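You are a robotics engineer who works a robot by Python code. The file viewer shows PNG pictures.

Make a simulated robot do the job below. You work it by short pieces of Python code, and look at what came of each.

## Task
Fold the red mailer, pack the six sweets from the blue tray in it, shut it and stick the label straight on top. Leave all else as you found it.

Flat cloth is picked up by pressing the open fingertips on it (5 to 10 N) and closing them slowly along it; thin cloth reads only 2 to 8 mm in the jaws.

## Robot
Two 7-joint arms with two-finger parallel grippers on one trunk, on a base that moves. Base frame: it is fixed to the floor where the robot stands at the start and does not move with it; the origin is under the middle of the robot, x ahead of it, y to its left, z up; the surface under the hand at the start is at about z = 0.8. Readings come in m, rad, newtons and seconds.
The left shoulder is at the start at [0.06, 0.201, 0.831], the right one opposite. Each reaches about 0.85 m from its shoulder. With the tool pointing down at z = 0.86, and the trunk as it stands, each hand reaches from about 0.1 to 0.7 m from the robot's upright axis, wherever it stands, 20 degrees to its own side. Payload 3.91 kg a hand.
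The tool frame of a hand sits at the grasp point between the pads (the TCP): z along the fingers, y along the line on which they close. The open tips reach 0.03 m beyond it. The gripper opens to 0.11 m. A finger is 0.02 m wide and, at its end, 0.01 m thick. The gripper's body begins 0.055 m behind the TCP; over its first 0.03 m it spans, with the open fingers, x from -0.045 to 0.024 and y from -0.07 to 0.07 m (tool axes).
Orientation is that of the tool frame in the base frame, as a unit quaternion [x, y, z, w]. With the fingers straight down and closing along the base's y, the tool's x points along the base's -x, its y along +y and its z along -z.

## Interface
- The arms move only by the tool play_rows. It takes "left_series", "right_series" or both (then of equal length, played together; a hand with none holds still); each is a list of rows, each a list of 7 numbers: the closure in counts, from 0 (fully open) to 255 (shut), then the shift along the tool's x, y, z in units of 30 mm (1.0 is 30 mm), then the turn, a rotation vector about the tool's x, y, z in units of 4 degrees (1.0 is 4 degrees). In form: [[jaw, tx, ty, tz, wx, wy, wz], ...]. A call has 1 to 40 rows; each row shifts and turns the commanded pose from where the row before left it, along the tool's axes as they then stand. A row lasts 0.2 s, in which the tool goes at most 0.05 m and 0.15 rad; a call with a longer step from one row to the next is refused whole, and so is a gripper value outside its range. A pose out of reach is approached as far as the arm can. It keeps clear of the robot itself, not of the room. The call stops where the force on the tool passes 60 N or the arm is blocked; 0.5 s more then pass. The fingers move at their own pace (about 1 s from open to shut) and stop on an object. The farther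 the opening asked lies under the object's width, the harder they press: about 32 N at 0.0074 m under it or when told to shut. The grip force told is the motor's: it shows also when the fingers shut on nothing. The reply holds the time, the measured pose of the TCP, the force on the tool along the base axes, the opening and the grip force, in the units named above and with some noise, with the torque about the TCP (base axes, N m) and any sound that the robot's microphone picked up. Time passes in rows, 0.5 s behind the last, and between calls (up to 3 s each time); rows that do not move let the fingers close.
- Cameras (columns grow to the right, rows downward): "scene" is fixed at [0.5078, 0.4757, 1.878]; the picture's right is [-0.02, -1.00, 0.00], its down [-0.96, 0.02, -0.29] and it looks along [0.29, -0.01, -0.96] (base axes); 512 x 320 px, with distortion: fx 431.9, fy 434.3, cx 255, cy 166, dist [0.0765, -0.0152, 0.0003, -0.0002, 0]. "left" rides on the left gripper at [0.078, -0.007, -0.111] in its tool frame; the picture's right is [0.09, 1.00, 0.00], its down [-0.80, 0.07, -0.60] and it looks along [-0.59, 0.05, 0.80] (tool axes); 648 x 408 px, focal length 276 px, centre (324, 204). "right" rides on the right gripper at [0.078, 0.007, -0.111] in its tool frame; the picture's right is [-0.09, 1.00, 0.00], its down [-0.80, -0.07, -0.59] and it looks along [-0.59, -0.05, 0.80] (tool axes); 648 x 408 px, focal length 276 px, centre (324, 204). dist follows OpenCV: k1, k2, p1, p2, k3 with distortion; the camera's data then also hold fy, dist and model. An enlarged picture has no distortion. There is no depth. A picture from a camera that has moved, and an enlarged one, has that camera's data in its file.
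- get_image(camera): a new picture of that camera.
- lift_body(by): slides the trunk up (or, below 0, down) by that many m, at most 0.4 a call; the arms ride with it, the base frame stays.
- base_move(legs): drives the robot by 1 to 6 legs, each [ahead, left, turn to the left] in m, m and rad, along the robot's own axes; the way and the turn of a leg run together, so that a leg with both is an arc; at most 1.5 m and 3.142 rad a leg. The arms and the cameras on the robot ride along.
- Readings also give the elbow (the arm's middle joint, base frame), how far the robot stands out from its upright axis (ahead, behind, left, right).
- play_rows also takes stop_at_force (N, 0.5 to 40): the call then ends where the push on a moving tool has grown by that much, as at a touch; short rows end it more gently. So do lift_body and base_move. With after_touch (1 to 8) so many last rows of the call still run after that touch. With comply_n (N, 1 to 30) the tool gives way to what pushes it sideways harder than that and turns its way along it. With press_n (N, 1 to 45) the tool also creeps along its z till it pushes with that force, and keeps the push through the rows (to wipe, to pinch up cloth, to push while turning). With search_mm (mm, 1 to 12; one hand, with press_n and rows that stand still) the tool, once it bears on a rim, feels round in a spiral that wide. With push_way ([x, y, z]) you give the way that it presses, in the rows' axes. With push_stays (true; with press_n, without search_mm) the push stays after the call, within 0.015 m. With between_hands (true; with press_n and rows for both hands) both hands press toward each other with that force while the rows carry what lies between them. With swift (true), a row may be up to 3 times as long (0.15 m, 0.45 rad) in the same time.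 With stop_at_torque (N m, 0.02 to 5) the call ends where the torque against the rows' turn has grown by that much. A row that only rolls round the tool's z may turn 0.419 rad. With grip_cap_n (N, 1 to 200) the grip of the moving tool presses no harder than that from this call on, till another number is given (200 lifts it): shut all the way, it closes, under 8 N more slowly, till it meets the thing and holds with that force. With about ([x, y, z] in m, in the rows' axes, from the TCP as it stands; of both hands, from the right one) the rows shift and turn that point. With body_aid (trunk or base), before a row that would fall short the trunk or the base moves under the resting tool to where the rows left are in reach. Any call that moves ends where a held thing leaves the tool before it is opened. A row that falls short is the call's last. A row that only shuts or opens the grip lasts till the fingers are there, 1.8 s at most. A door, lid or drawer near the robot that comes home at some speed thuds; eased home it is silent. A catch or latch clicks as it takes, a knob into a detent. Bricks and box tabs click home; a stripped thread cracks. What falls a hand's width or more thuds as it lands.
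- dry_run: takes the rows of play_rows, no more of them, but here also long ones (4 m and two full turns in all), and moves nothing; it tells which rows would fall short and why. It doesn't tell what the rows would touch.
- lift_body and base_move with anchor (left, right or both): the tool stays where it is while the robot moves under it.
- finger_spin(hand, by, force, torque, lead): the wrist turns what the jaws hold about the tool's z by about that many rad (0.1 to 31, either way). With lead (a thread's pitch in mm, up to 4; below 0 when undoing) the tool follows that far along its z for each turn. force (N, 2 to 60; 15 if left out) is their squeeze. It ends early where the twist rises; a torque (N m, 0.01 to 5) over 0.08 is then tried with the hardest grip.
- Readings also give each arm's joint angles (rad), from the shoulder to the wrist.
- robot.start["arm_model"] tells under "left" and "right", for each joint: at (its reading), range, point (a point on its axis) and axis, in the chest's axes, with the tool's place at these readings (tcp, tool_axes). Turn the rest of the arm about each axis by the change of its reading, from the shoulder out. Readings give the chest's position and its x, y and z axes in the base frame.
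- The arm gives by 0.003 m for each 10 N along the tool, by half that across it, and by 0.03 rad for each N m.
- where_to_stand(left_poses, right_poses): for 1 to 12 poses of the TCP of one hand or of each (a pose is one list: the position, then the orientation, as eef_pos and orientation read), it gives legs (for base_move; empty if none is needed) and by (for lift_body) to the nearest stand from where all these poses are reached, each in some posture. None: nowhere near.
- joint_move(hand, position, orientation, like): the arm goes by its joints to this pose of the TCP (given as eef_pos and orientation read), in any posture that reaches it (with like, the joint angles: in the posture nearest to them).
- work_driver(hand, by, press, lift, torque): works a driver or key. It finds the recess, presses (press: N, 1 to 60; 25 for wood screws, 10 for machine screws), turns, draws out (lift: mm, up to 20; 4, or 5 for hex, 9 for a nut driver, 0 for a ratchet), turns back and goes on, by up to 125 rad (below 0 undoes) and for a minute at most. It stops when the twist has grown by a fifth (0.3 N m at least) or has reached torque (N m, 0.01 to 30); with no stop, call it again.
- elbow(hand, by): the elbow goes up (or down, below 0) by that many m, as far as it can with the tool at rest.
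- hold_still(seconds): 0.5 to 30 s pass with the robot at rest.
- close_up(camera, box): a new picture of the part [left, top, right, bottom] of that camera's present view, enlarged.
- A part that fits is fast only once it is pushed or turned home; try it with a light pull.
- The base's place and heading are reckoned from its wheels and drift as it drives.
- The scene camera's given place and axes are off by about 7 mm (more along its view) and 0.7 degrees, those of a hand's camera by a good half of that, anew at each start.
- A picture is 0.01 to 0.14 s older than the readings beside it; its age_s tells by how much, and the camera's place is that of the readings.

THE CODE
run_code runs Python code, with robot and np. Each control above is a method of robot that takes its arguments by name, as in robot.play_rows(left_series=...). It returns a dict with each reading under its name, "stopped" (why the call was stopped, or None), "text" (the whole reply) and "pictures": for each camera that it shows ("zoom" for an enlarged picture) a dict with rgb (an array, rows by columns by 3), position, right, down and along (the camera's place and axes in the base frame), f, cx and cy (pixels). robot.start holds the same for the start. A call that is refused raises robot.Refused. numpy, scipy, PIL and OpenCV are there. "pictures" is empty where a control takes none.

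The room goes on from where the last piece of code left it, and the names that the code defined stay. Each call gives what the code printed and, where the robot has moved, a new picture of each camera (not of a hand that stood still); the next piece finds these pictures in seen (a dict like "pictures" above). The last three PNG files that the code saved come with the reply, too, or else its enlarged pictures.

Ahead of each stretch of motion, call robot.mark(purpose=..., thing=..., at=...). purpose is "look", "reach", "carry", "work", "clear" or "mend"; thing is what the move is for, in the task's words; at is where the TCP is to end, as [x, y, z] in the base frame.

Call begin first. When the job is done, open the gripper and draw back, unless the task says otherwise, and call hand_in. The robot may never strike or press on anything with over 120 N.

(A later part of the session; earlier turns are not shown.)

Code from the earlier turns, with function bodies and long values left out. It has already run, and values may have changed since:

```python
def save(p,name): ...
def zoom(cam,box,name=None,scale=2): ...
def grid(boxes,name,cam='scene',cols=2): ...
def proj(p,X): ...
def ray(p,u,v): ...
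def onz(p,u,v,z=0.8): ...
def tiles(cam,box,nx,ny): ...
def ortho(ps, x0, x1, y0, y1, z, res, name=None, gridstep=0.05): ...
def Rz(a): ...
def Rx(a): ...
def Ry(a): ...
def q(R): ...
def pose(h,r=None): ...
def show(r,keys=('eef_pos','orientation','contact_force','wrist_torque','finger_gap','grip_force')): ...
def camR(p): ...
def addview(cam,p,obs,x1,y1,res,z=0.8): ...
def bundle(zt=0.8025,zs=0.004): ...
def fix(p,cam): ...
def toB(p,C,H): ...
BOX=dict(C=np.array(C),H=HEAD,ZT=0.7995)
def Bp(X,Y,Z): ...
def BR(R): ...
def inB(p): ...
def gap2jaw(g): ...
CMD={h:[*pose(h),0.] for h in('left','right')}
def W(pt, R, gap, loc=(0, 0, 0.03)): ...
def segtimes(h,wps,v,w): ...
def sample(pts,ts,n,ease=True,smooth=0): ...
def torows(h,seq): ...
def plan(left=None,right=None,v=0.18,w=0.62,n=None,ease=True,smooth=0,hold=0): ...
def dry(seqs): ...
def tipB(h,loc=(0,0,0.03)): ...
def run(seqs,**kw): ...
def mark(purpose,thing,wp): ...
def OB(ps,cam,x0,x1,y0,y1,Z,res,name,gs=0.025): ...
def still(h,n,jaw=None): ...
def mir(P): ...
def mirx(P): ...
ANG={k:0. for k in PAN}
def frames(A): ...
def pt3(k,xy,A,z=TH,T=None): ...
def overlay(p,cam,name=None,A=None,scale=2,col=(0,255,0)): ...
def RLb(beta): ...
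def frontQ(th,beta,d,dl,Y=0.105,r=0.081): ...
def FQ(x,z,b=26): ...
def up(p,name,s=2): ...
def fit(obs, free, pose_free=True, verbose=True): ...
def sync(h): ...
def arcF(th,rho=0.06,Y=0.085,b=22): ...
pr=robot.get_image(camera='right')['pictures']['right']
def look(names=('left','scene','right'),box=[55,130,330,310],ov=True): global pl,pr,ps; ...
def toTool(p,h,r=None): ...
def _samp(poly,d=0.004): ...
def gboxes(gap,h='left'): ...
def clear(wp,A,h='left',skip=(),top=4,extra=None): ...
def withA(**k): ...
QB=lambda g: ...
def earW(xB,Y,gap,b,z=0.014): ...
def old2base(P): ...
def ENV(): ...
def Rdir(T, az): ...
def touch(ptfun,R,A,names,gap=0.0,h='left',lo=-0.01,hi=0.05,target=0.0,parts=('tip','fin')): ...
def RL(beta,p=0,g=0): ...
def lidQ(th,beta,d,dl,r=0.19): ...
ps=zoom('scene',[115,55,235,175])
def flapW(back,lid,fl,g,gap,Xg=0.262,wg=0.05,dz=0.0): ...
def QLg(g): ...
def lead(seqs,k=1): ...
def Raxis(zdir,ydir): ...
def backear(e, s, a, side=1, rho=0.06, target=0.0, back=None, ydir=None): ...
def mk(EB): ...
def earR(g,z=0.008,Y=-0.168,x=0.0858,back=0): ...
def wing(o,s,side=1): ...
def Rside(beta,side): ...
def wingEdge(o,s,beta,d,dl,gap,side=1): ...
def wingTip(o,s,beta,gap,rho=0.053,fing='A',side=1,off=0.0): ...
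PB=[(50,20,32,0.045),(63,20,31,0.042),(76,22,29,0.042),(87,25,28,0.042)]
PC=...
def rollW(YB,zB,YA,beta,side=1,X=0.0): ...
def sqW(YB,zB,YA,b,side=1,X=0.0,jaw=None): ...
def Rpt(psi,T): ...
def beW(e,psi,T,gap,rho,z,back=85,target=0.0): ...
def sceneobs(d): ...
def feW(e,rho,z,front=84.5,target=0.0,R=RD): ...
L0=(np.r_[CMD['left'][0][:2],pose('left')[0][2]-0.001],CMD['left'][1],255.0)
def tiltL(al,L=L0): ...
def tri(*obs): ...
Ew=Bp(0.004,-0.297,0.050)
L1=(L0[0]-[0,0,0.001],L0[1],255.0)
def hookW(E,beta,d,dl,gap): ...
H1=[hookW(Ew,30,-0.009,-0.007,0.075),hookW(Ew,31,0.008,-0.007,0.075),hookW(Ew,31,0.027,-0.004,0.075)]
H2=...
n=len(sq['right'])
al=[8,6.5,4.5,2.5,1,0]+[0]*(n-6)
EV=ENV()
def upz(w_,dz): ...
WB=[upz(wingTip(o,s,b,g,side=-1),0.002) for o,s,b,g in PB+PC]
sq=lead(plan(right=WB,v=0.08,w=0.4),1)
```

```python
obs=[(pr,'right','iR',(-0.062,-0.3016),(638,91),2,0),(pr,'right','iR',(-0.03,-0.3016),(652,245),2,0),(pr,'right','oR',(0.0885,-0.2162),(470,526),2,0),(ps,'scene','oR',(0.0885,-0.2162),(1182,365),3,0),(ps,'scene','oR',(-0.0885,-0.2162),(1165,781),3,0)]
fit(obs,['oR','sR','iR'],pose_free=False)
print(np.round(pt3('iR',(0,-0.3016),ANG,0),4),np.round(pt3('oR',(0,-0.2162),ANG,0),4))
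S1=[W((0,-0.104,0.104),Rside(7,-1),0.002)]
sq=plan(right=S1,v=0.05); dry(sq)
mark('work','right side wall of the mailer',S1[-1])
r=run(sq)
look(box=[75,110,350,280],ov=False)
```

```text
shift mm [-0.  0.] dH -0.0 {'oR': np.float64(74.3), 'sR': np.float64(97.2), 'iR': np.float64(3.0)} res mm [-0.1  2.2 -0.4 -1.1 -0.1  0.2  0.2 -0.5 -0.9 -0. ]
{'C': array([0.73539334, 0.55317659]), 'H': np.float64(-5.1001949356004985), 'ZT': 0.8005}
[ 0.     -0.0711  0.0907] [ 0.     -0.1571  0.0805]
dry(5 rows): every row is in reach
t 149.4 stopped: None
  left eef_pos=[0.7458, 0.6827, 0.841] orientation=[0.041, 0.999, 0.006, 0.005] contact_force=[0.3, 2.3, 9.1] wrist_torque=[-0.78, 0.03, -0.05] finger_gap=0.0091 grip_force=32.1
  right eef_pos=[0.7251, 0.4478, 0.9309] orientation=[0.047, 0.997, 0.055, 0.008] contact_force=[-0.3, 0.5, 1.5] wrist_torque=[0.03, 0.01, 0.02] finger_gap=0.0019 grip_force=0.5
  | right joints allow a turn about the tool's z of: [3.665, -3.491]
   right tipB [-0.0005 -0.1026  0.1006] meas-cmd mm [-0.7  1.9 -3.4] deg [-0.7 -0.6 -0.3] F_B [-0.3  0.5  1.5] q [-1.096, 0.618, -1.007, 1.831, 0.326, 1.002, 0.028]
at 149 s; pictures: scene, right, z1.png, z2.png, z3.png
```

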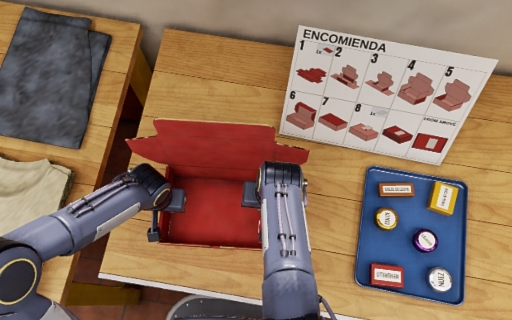

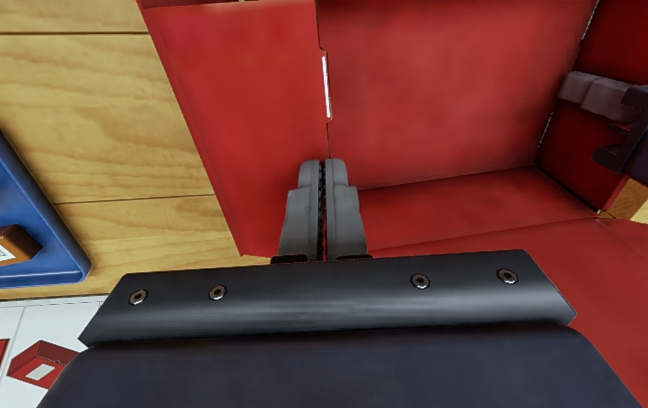

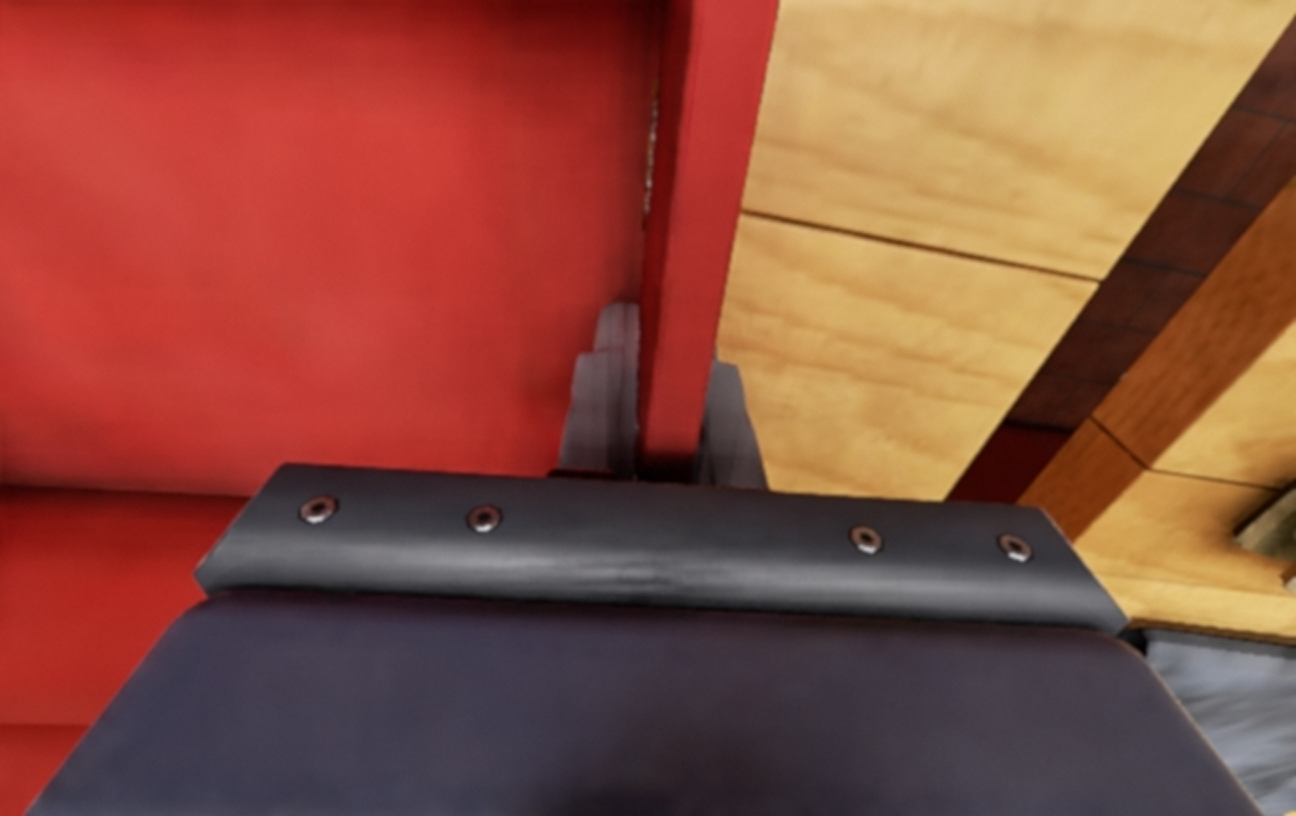

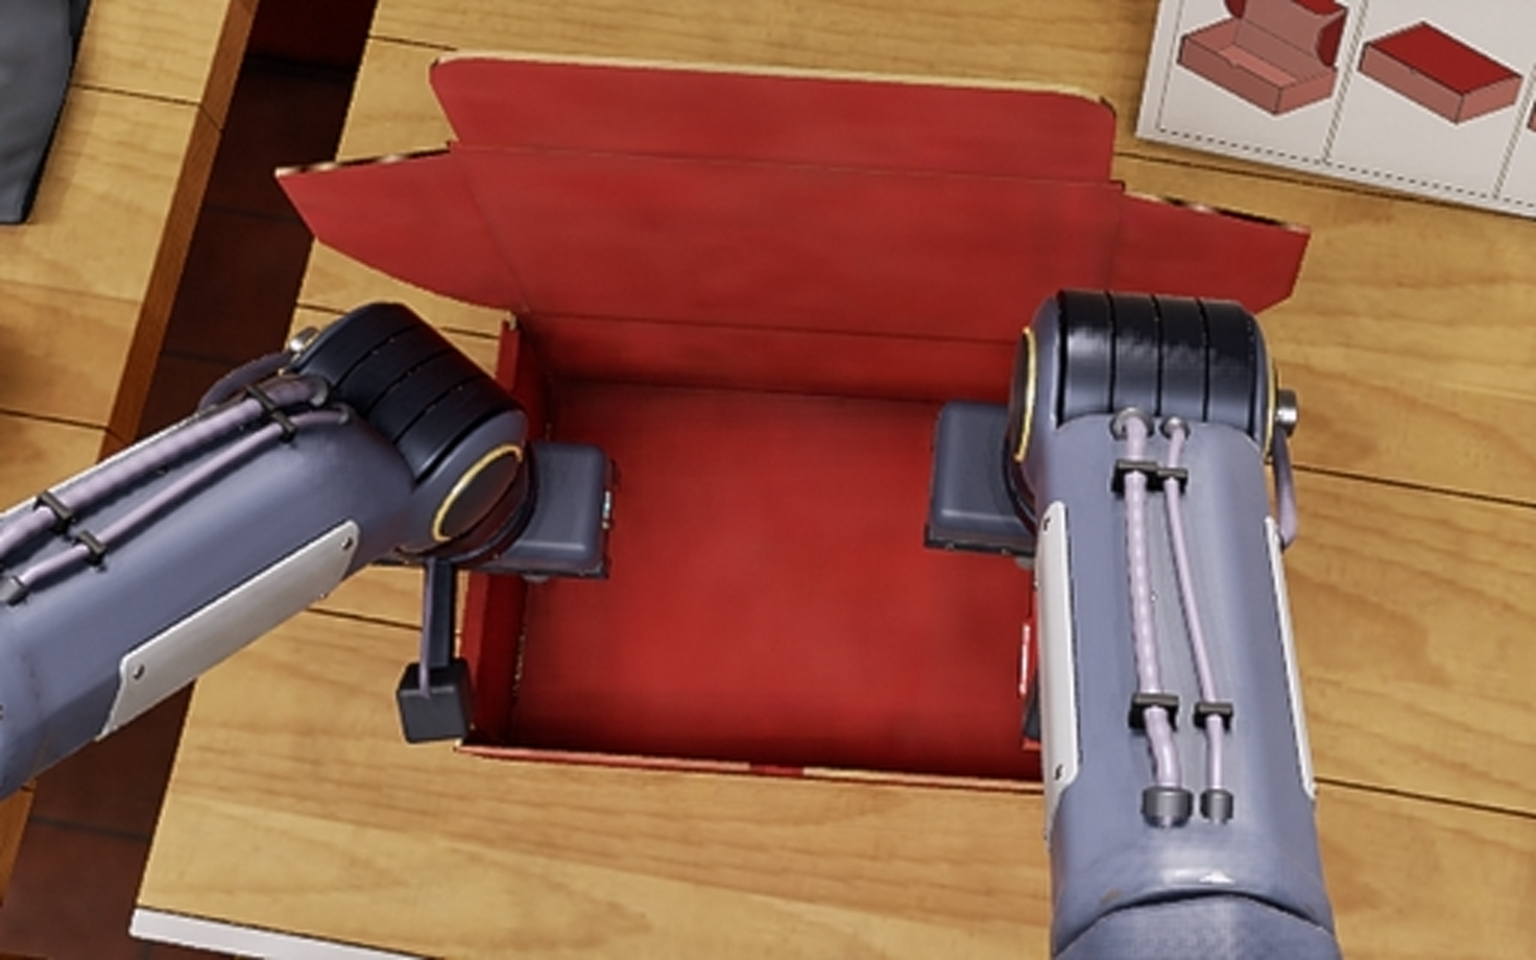

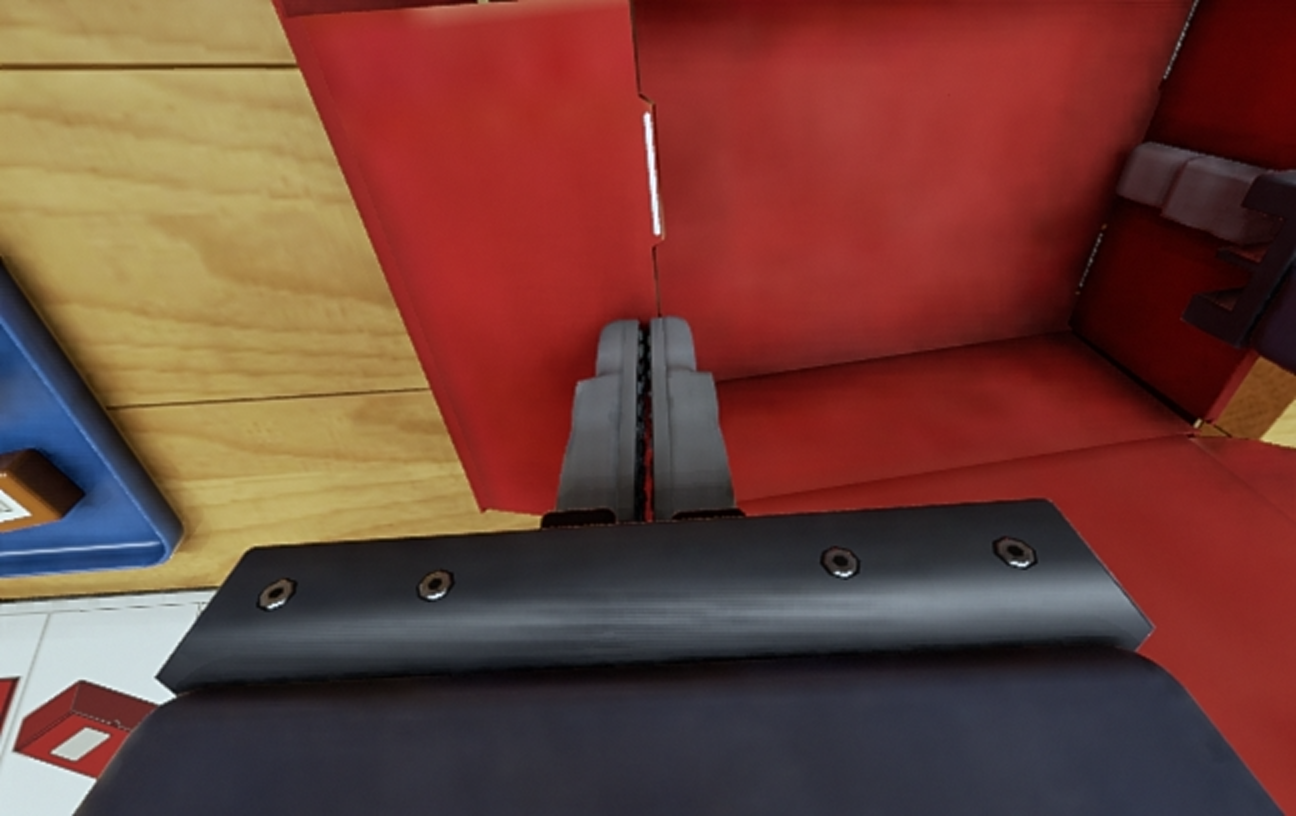

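```python
obs=[(pr,'right','iR',(-0.062,-0.3016),(639,95),2,0),(pr,'right','iR',(-0.03,-0.3016),(653,248),2,0),(pr,'right','oR',(0.0885,-0.2162),(481,511),2,0),(ps,'scene','iR',(-0.0812,-0.3016),(1023,748),3,0),(ps,'scene','iR',(-0.046,-0.3045),(1022,658),3,0)]
fit(obs,['oR','sR','iR'],pose_free=False)
print(np.round(pt3('iR',(0,-0.3016),ANG,0),4),np.round(pt3('oR',(0,-0.2162),ANG,0),4),'B tip',tipB('right',(0,0.001,0.03)))
def bW(YB,zB,beta,g): return W((0,YB,zB),Rside(beta,-1),g,(0,g/2,0.03))
c=CMD['right']; b0=inB(c[0]+c[1]@[0,0.001,0.03]); print(b0)
S2=[bW(b0[1],b0[2],9,0.05),bW(b0[1],b0[2],14,0.097),bW(b0[1]+0.002,b0[2],31,0.097)]
for w_ in S2: print(clear(upz(w_,-0.003),ANG,'right',extra=EV))
S2[0]+=(0.03,); S2[1]+=(0.03,)
sq=lead(plan(right=S2,v=0.05,w=0.4,ease=False),1); dry(sq)
mark('work','right side wall of the mailer',S2[-1])
r=run(sq)
look(box=[75,110,350,280],ov=True)
```

```text
shift mm [-0.  0.] dH -0.0 {'oR': np.float64(57.5), 'sR': np.float64(98.3), 'iR': np.float64(2.2)} res mm [ 0.   1.1 -0.3 -1.1  0.2  0.  -0.  -1.   0.  -0.6]
{'C': array([0.73539316, 0.5531766 ]), 'H': np.float64(-5.100541846969337), 'ZT': 0.8005}
[ 0.     -0.0993  0.1044] [ 0.     -0.179   0.0703] B tip [-0.0005 -0.1016  0.1007]
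[ 8.02766971e-07 -1.03007451e-01  1.04121869e-01]
[(-2.7, 'tipp', 'iR'), (9.6, 'tipm', 'iR'), (19.3, 'finp', 'iR'), (19.8, 'tipm', 'sR')]
[(-2.3, 'tipp', 'iR'), (19.1, 'tipm', 'oR'), (19.1, 'tipm', 'sR'), (19.7, 'finp', 'iR')]
[(-2.1, 'tipp', 'iR'), (14.3, 'tipm', 'oR'), (14.3, 'tipm', 'sR'), (16.3, 'finm', 'oR')]
dry(13 rows): every row is in reach
t 152.6 stopped: None
  left eef_pos=[0.7458, 0.6827, 0.841] orientation=[0.041, 0.999, 0.006, 0.005] contact_force=[0.8, 1.3, 11.0] wrist_torque=[-0.84, 0.06, -0.04] finger_gap=0.0091 grip_force=31.9
  right eef_pos=[0.7211, 0.3955, 0.9017] orientation=[0.044, 0.963, 0.265, 0.018] contact_force=[0.3, 0.0, 1.6] wrist_torque=[0.06, 0.04, 0.01] finger_gap=0.0971 grip_force=0.1
  | right joints allow a turn about the tool's z of: [4.014, -2.793]
   right tipB [ 0.0002 -0.143   0.0754] meas-cmd mm [-0.2 -0.3 -3.7] deg [-0.3 -0.6 -0.3] F_B [0.3 0.  1.6] q [-0.595, 0.466, -0.791, 1.944, 0.642, 0.962, -0.515]
at 153 s; pictures: scene, right, z1.png, z2.png, z3.png
```

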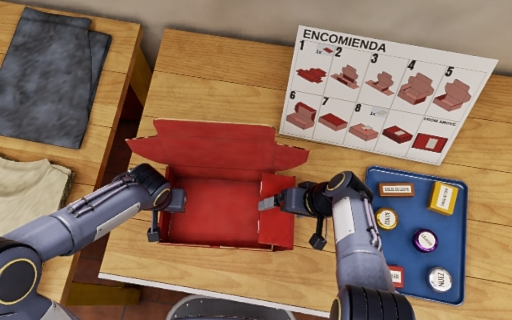

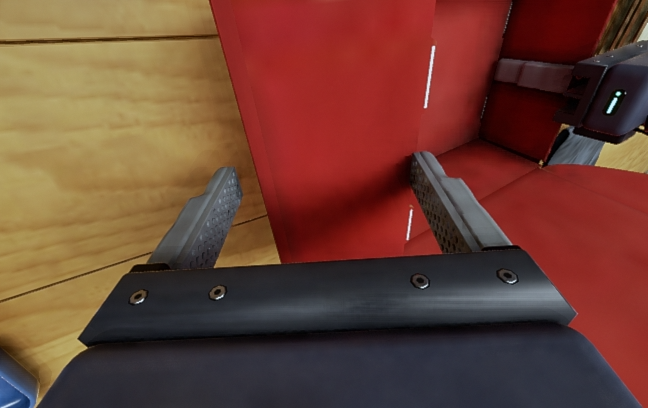

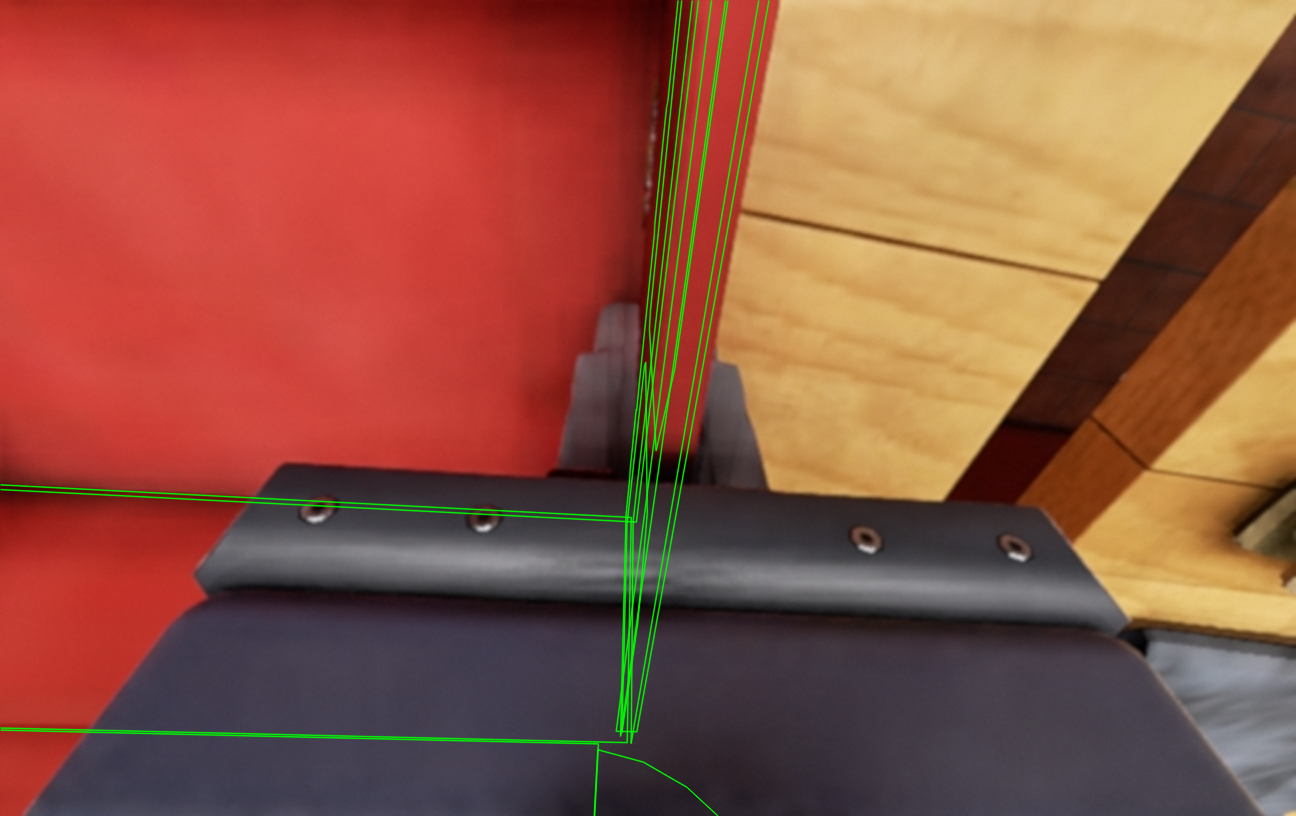

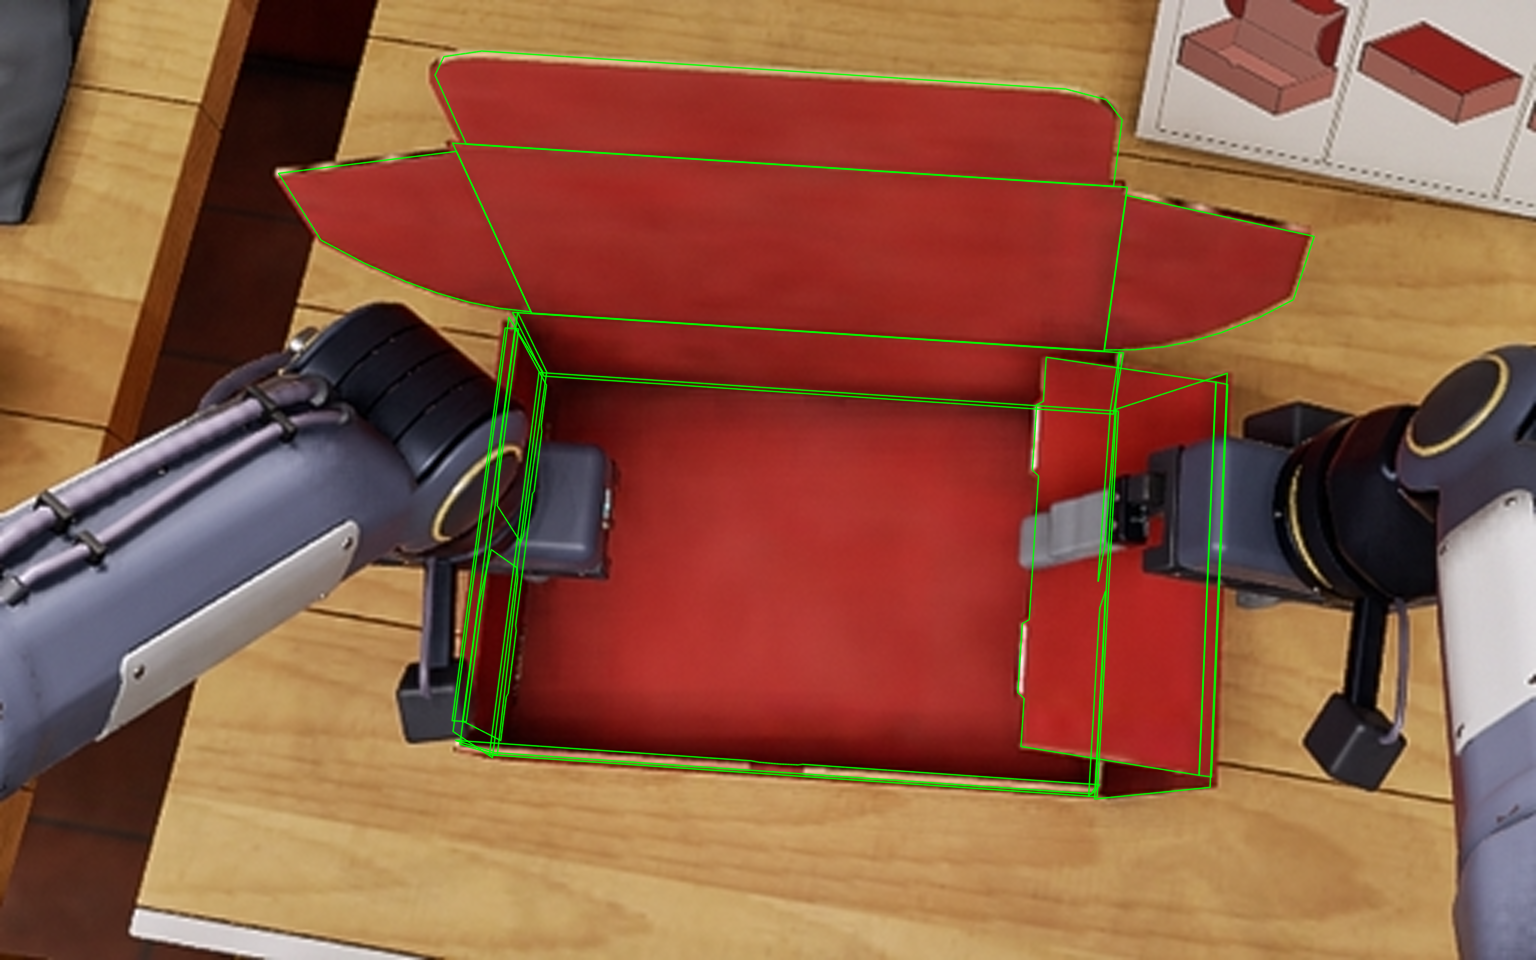

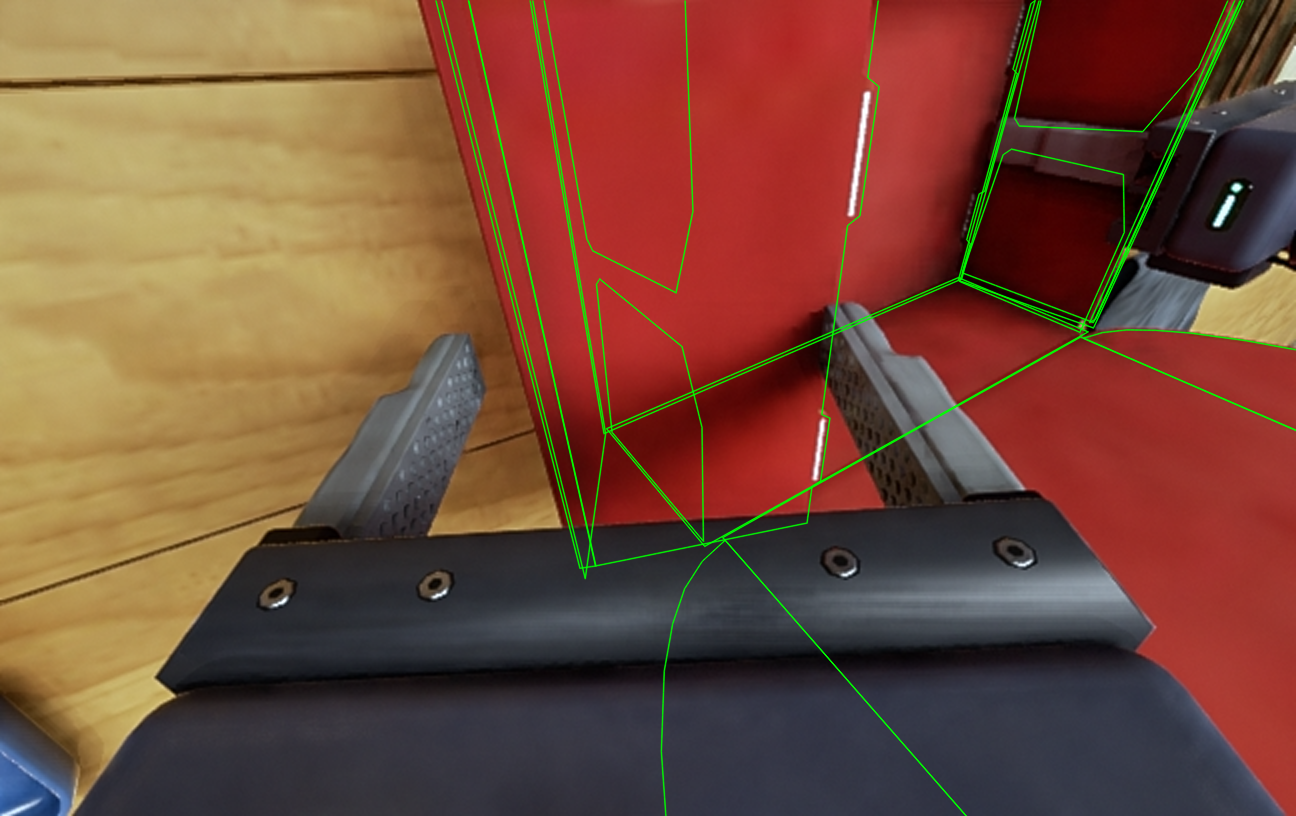

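```python
dz=0.0035
S3=[bW(-0.101,0.1005,32,0.076)+(0.03,),bW(-0.0918,0.0977,26,0.068),bW(-0.078,0.086,14,0.066),bW(-0.072,0.0716,3,0.0647)]
S3+=[sqW(*p_,side=-1) for p_ in [(0.075,0.058,0.137,0),(0.080,0.046,0.1365,1),(0.088,0.034,0.1365,2),(0.098,0.023,0.1365,4),(0.107,0.011,0.1365,6),(0.113,0.009,0.136,6)]]
S3=[upz(w_,dz) for w_ in S3]
for w_ in S3: print(np.round(inB(w_[0]),4),round(w_[2]),clear(upz(w_,-dz),withA(oR=90,sR=84,iR=84),'right',skip=('iR','oR','sR'),extra=EV,top=3))
sq=lead(plan(right=S3,v=0.04,w=0.35,ease=False),1)
fin=upz(sqW(0.121,0.009,0.135,6,side=-1,jaw=255),dz)
sq['right']+=[fin]*4
dry(sq)
mark('work','right side wall of the mailer',fin)
r=run(sq)
look(box=[75,110,350,280],ov=False)
```

```text
[-0.     -0.1491  0.1093] 79 [(33.2, 'tipm', 'eFR'), (34.6, 'tipm', 'eBR'), (39.7, 'tipp', 'eBR')]
[ 0.     -0.1355  0.1133] 97 [(20.7, 'tipm', 'eFR'), (22.1, 'tipm', 'eBR'), (34.2, 'finm', 'eFR')]
[-0.     -0.1173  0.1106] 102 [(9.8, 'tipm', 'eFR'), (11.3, 'tipm', 'eBR'), (24.2, 'finm', 'eFR')]
[-0.     -0.1059  0.1034] 105 [(4.4, 'tipm', 'eFR'), (5.8, 'tipm', 'eBR'), (18.4, 'finm', 'eFR')]
[ 0.     -0.106   0.0915] 111 [(4.8, 'tipm', 'eFR'), (6.2, 'tipm', 'eBR'), (9.5, 'finm', 'eFR')]
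[ 0.    -0.108  0.08 ] 123 [(4.5, 'finm', 'eFR'), (4.6, 'tipm', 'eFR'), (5.9, 'finm', 'eBR')]
[ 0.     -0.112   0.0684] 139 [(4.7, 'finm', 'eFR'), (5.2, 'tipm', 'eFR'), (6.1, 'finm', 'eBR')]
[ 0.     -0.1172  0.0579] 156 [(5.2, 'finm', 'eFR'), (6.6, 'finm', 'eBR'), (6.8, 'tipm', 'eFR')]
[-0.     -0.1222  0.0463] 169 [(5.6, 'finm', 'eFR'), (7.1, 'finm', 'eBR'), (7.5, 'tipp', 'floor')]
[ 0.     -0.1251  0.0439] 184 [(5.1, 'finm', 'eFR'), (5.6, 'tipp', 'floor'), (6.6, 'finm', 'eBR')]
dry(22 rows): every row is in reach
t 157.5 stopped: None
  left eef_pos=[0.7441, 0.6831, 0.8403] orientation=[0.042, 0.999, 0.006, 0.005] contact_force=[2.2, 1.7, 10.4] wrist_torque=[-0.75, 0.19, -0.04] finger_gap=0.0091 grip_force=31.9
  right eef_pos=[0.7245, 0.4307, 0.852] orientation=[0.046, 0.999, -0.027, 0.005] contact_force=[-1.0, 3.4, 28.7] wrist_torque=[1.99, -0.27, 0.17] finger_gap=0.0212 grip_force=28.3
  | left_mean force: [2.02, 0.62, 10.39]
  | right_mean force: [-0.31, 8.16, 29.18]
  | right joints allow a turn about the tool's z of: [3.665, -4.014]
   right tipB [ 0.0004 -0.1246  0.0215] meas-cmd mm [0.5 5.7 8. ] deg [ 2.9 -1.  -0.1] F_B [-1.3  3.3 28.7] q [-1.011, 0.812, -0.941, 1.901, 0.328, 0.801, 0.012]
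at 158 s; pictures: scene, right, z1.png, z2.png, z3.png
```

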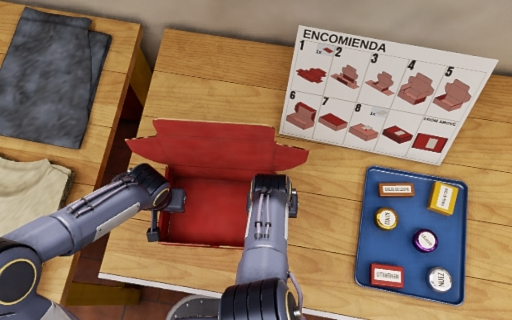

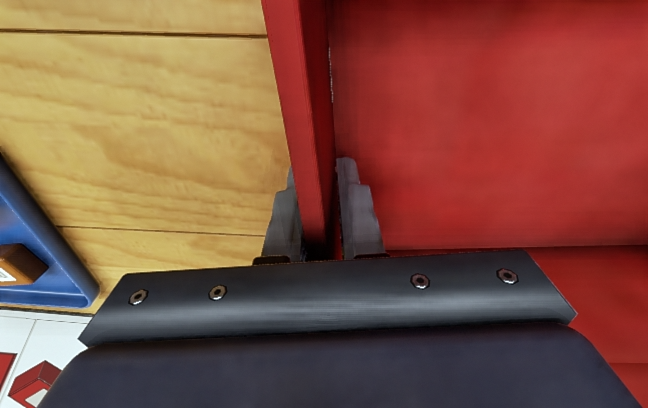

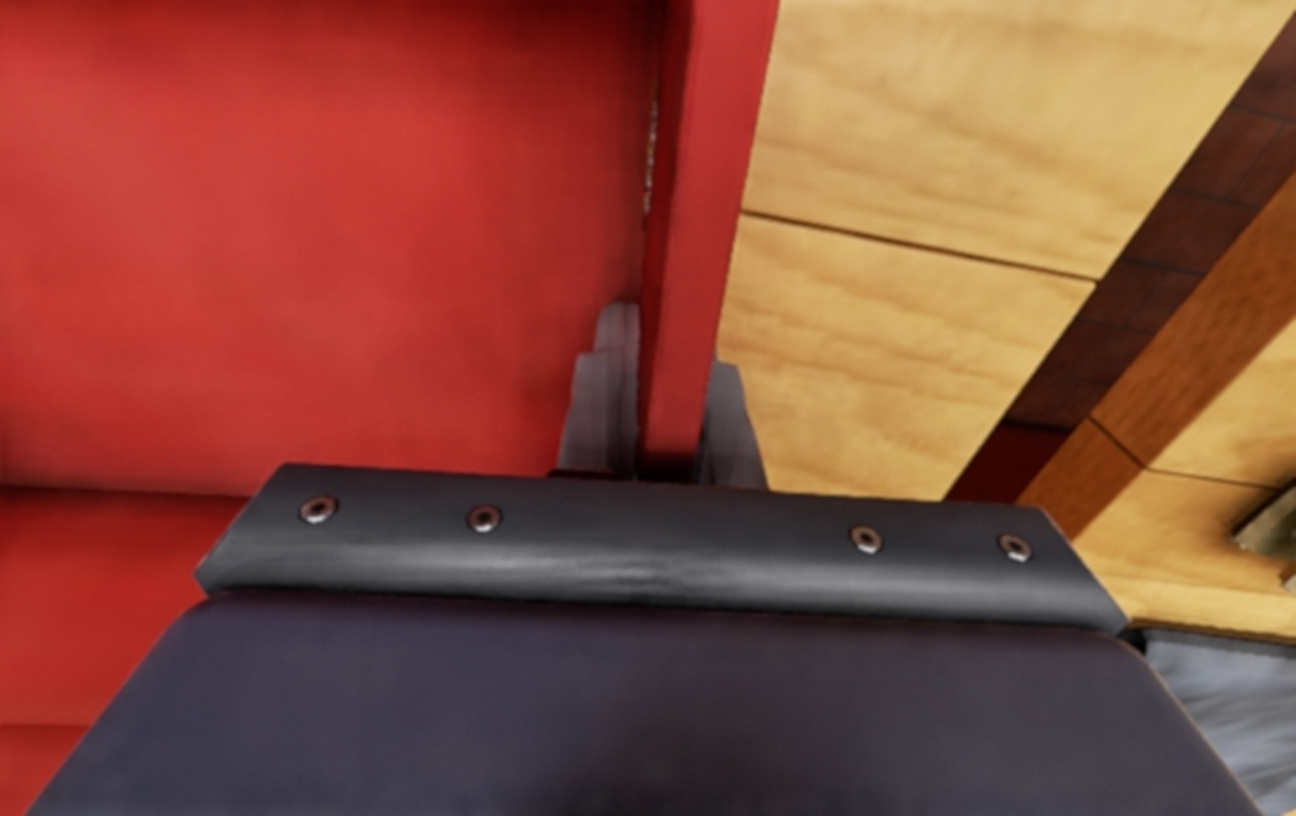

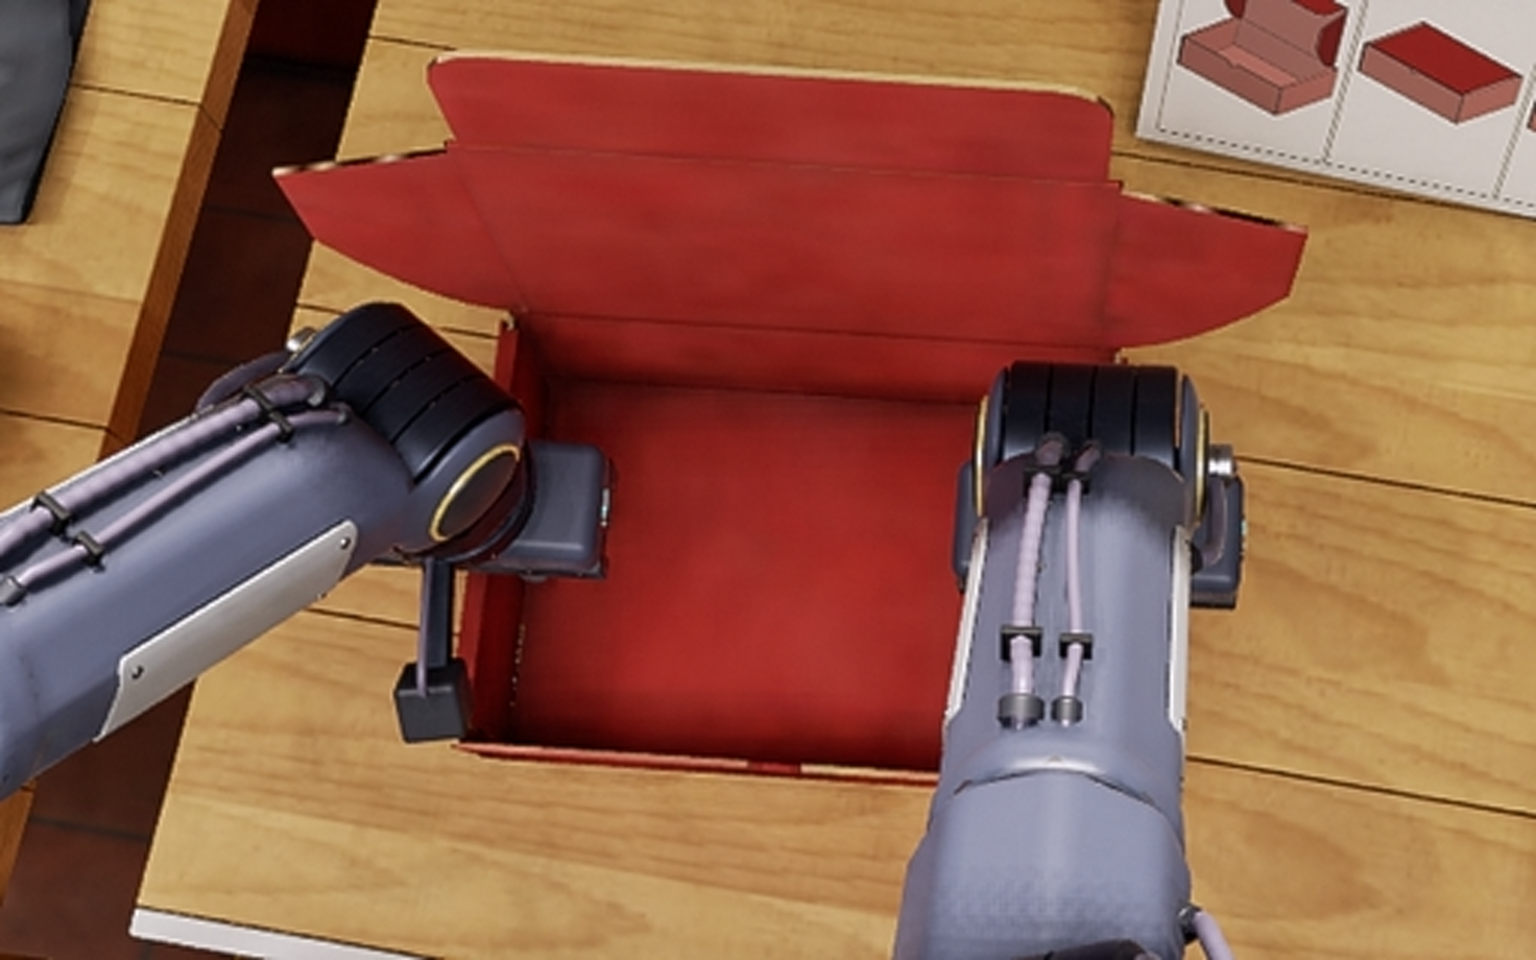

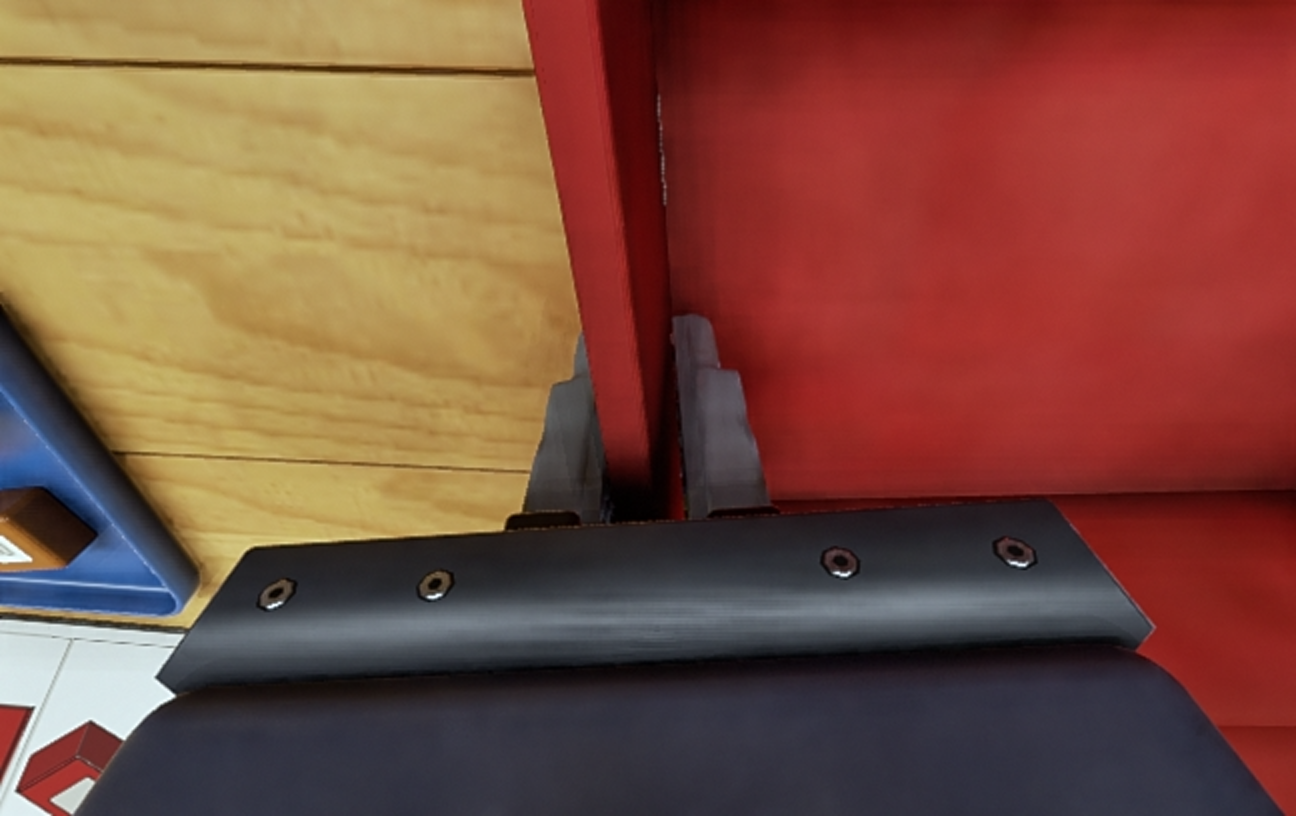

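```python
o1=upz(sqW(0.107,0.009,0.138,6,side=-1),dz); o2=upz(sqW(0.113,0.009,0.136,6,side=-1),dz)
mid=((CMD['right'][0]+o1[0])/2,o1[1],o1[2])
sq={'right':[mid,o1,o1,o2]+[fin]*4}
mark('work','right side wall of the mailer',fin)
r=run(sq)
a=zoom('right',[270,10,400,130],'z1.png',2)
```

```text
t 159.6 stopped: None
  left eef_pos=[0.7456, 0.6841, 0.8395] orientation=[0.04, 0.999, 0.005, 0.005] contact_force=[-0.1, 6.0, 9.3] wrist_torque=[-0.98, -0.01, -0.02] finger_gap=0.0091 grip_force=31.7
  right eef_pos=[0.7256, 0.4251, 0.8417] orientation=[0.045, 0.999, -0.024, 0.004] contact_force=[0.7, -3.0, 3.1] wrist_torque=[2.09, -0.08, 0.22] finger_gap=0.0107 grip_force=31.9
  | left_mean force: [0.36, 6.81, 9.68]
  | right_mean force: [-1.05, -3.77, 2.97]
  | right joints allow a turn about the tool's z of: [3.665, -4.014]
   right tipB [ 0.0019 -0.1299  0.0112] meas-cmd mm [ 1.6  0.1 -2.3] deg [ 3.2 -0.9 -0. ] F_B [ 1.  -2.9  3.1] q [-0.984, 0.819, -0.923, 1.915, 0.333, 0.773, -0.002]
at 160 s; pictures: scene, right, z1.png
```

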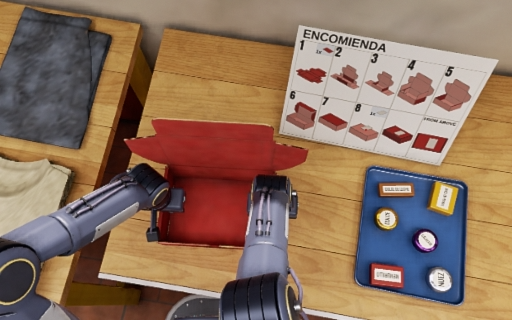

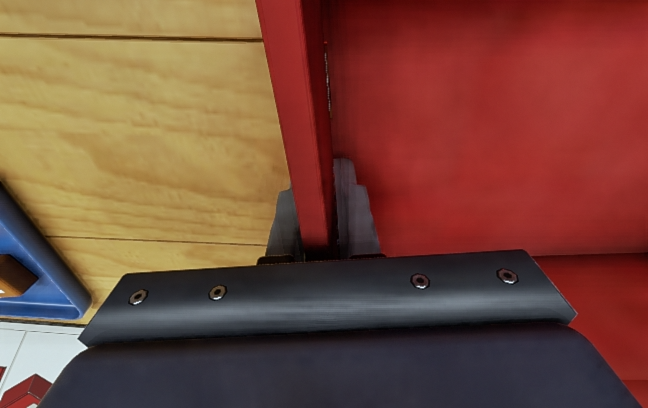

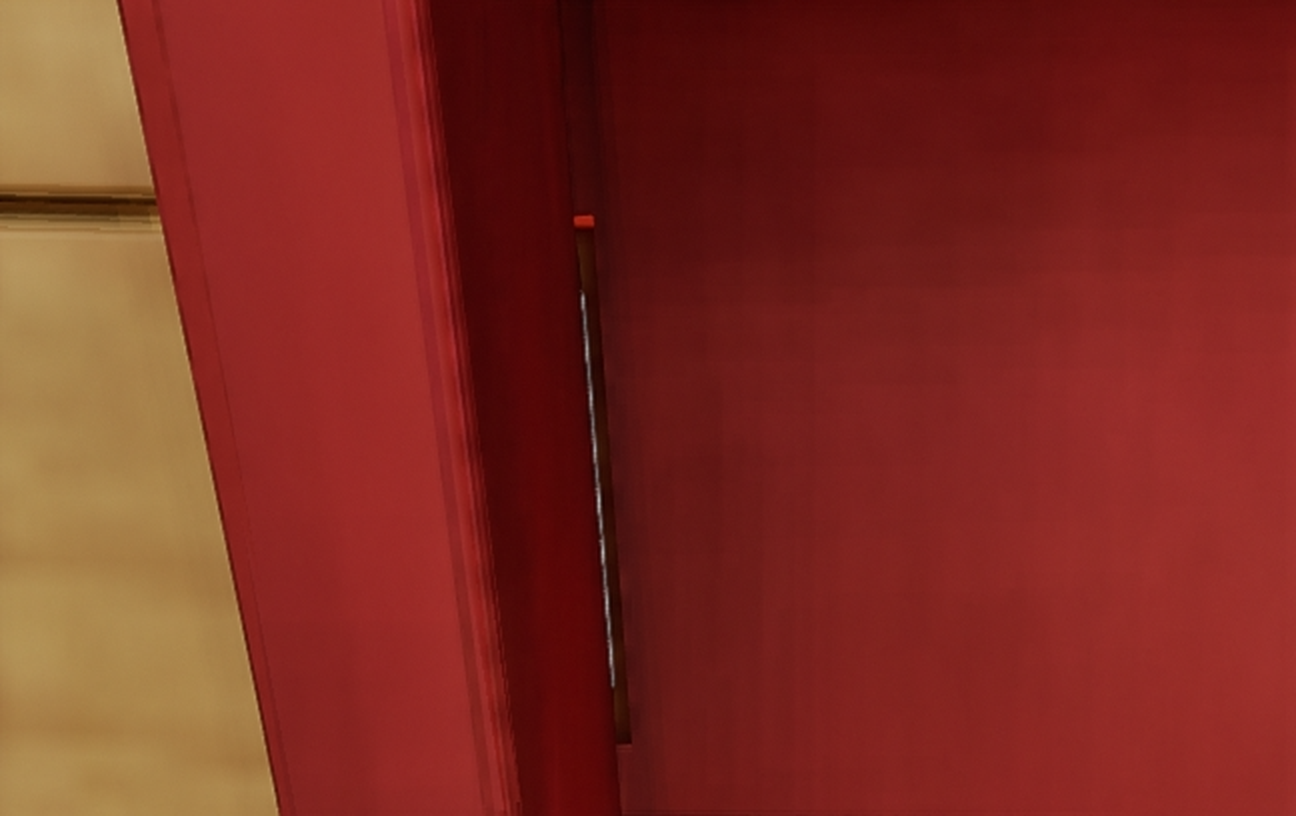

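```python
R6=[W((0,-0.1300,0.011),Rside(-1.5,-1),0.004),W((0,-0.1300,0.003),Rside(-1.5,-1),0.004)]
sq=lead(plan(right=R6,n=5,ease=False,hold=2),1)
mark('work','right side wall of the mailer',R6[-1])
r=run(sq)
a=zoom('right',[270,10,400,130],'z1.png',2)
b=zoom('scene',[340,155,480,315],'z2.png',3)
```

```text
t 161.1 stopped: None
  left eef_pos=[0.7456, 0.6839, 0.8395] orientation=[0.041, 0.999, 0.005, 0.004] contact_force=[3.1, 4.1, 10.5] wrist_torque=[-0.82, 0.21, -0.07] finger_gap=0.0091 grip_force=31.8
  right eef_pos=[0.7247, 0.4258, 0.8415] orientation=[0.045, 0.999, -0.007, 0.004] contact_force=[-6.7, -0.9, 28.9] wrist_torque=[0.85, 0.01, 0.26] finger_gap=0.0091 grip_force=31.9
  | left_mean force: [3.7, 4.83, 9.77]
  | right_mean force: [-5.86, -0.87, 29.07]
  | right joints allow a turn about the tool's z of: [3.665, -4.014]
   right tipB [ 0.0009 -0.1282  0.011 ] meas-cmd mm [0.8 1.3 8. ] deg [ 0.7 -0.6 -0.1] F_B [-6.6 -1.5 28.9] q [-0.948, 0.798, -0.897, 1.918, 0.349, 0.757, -0.03]
at 161 s; pictures: scene, z1.png, z2.png
```

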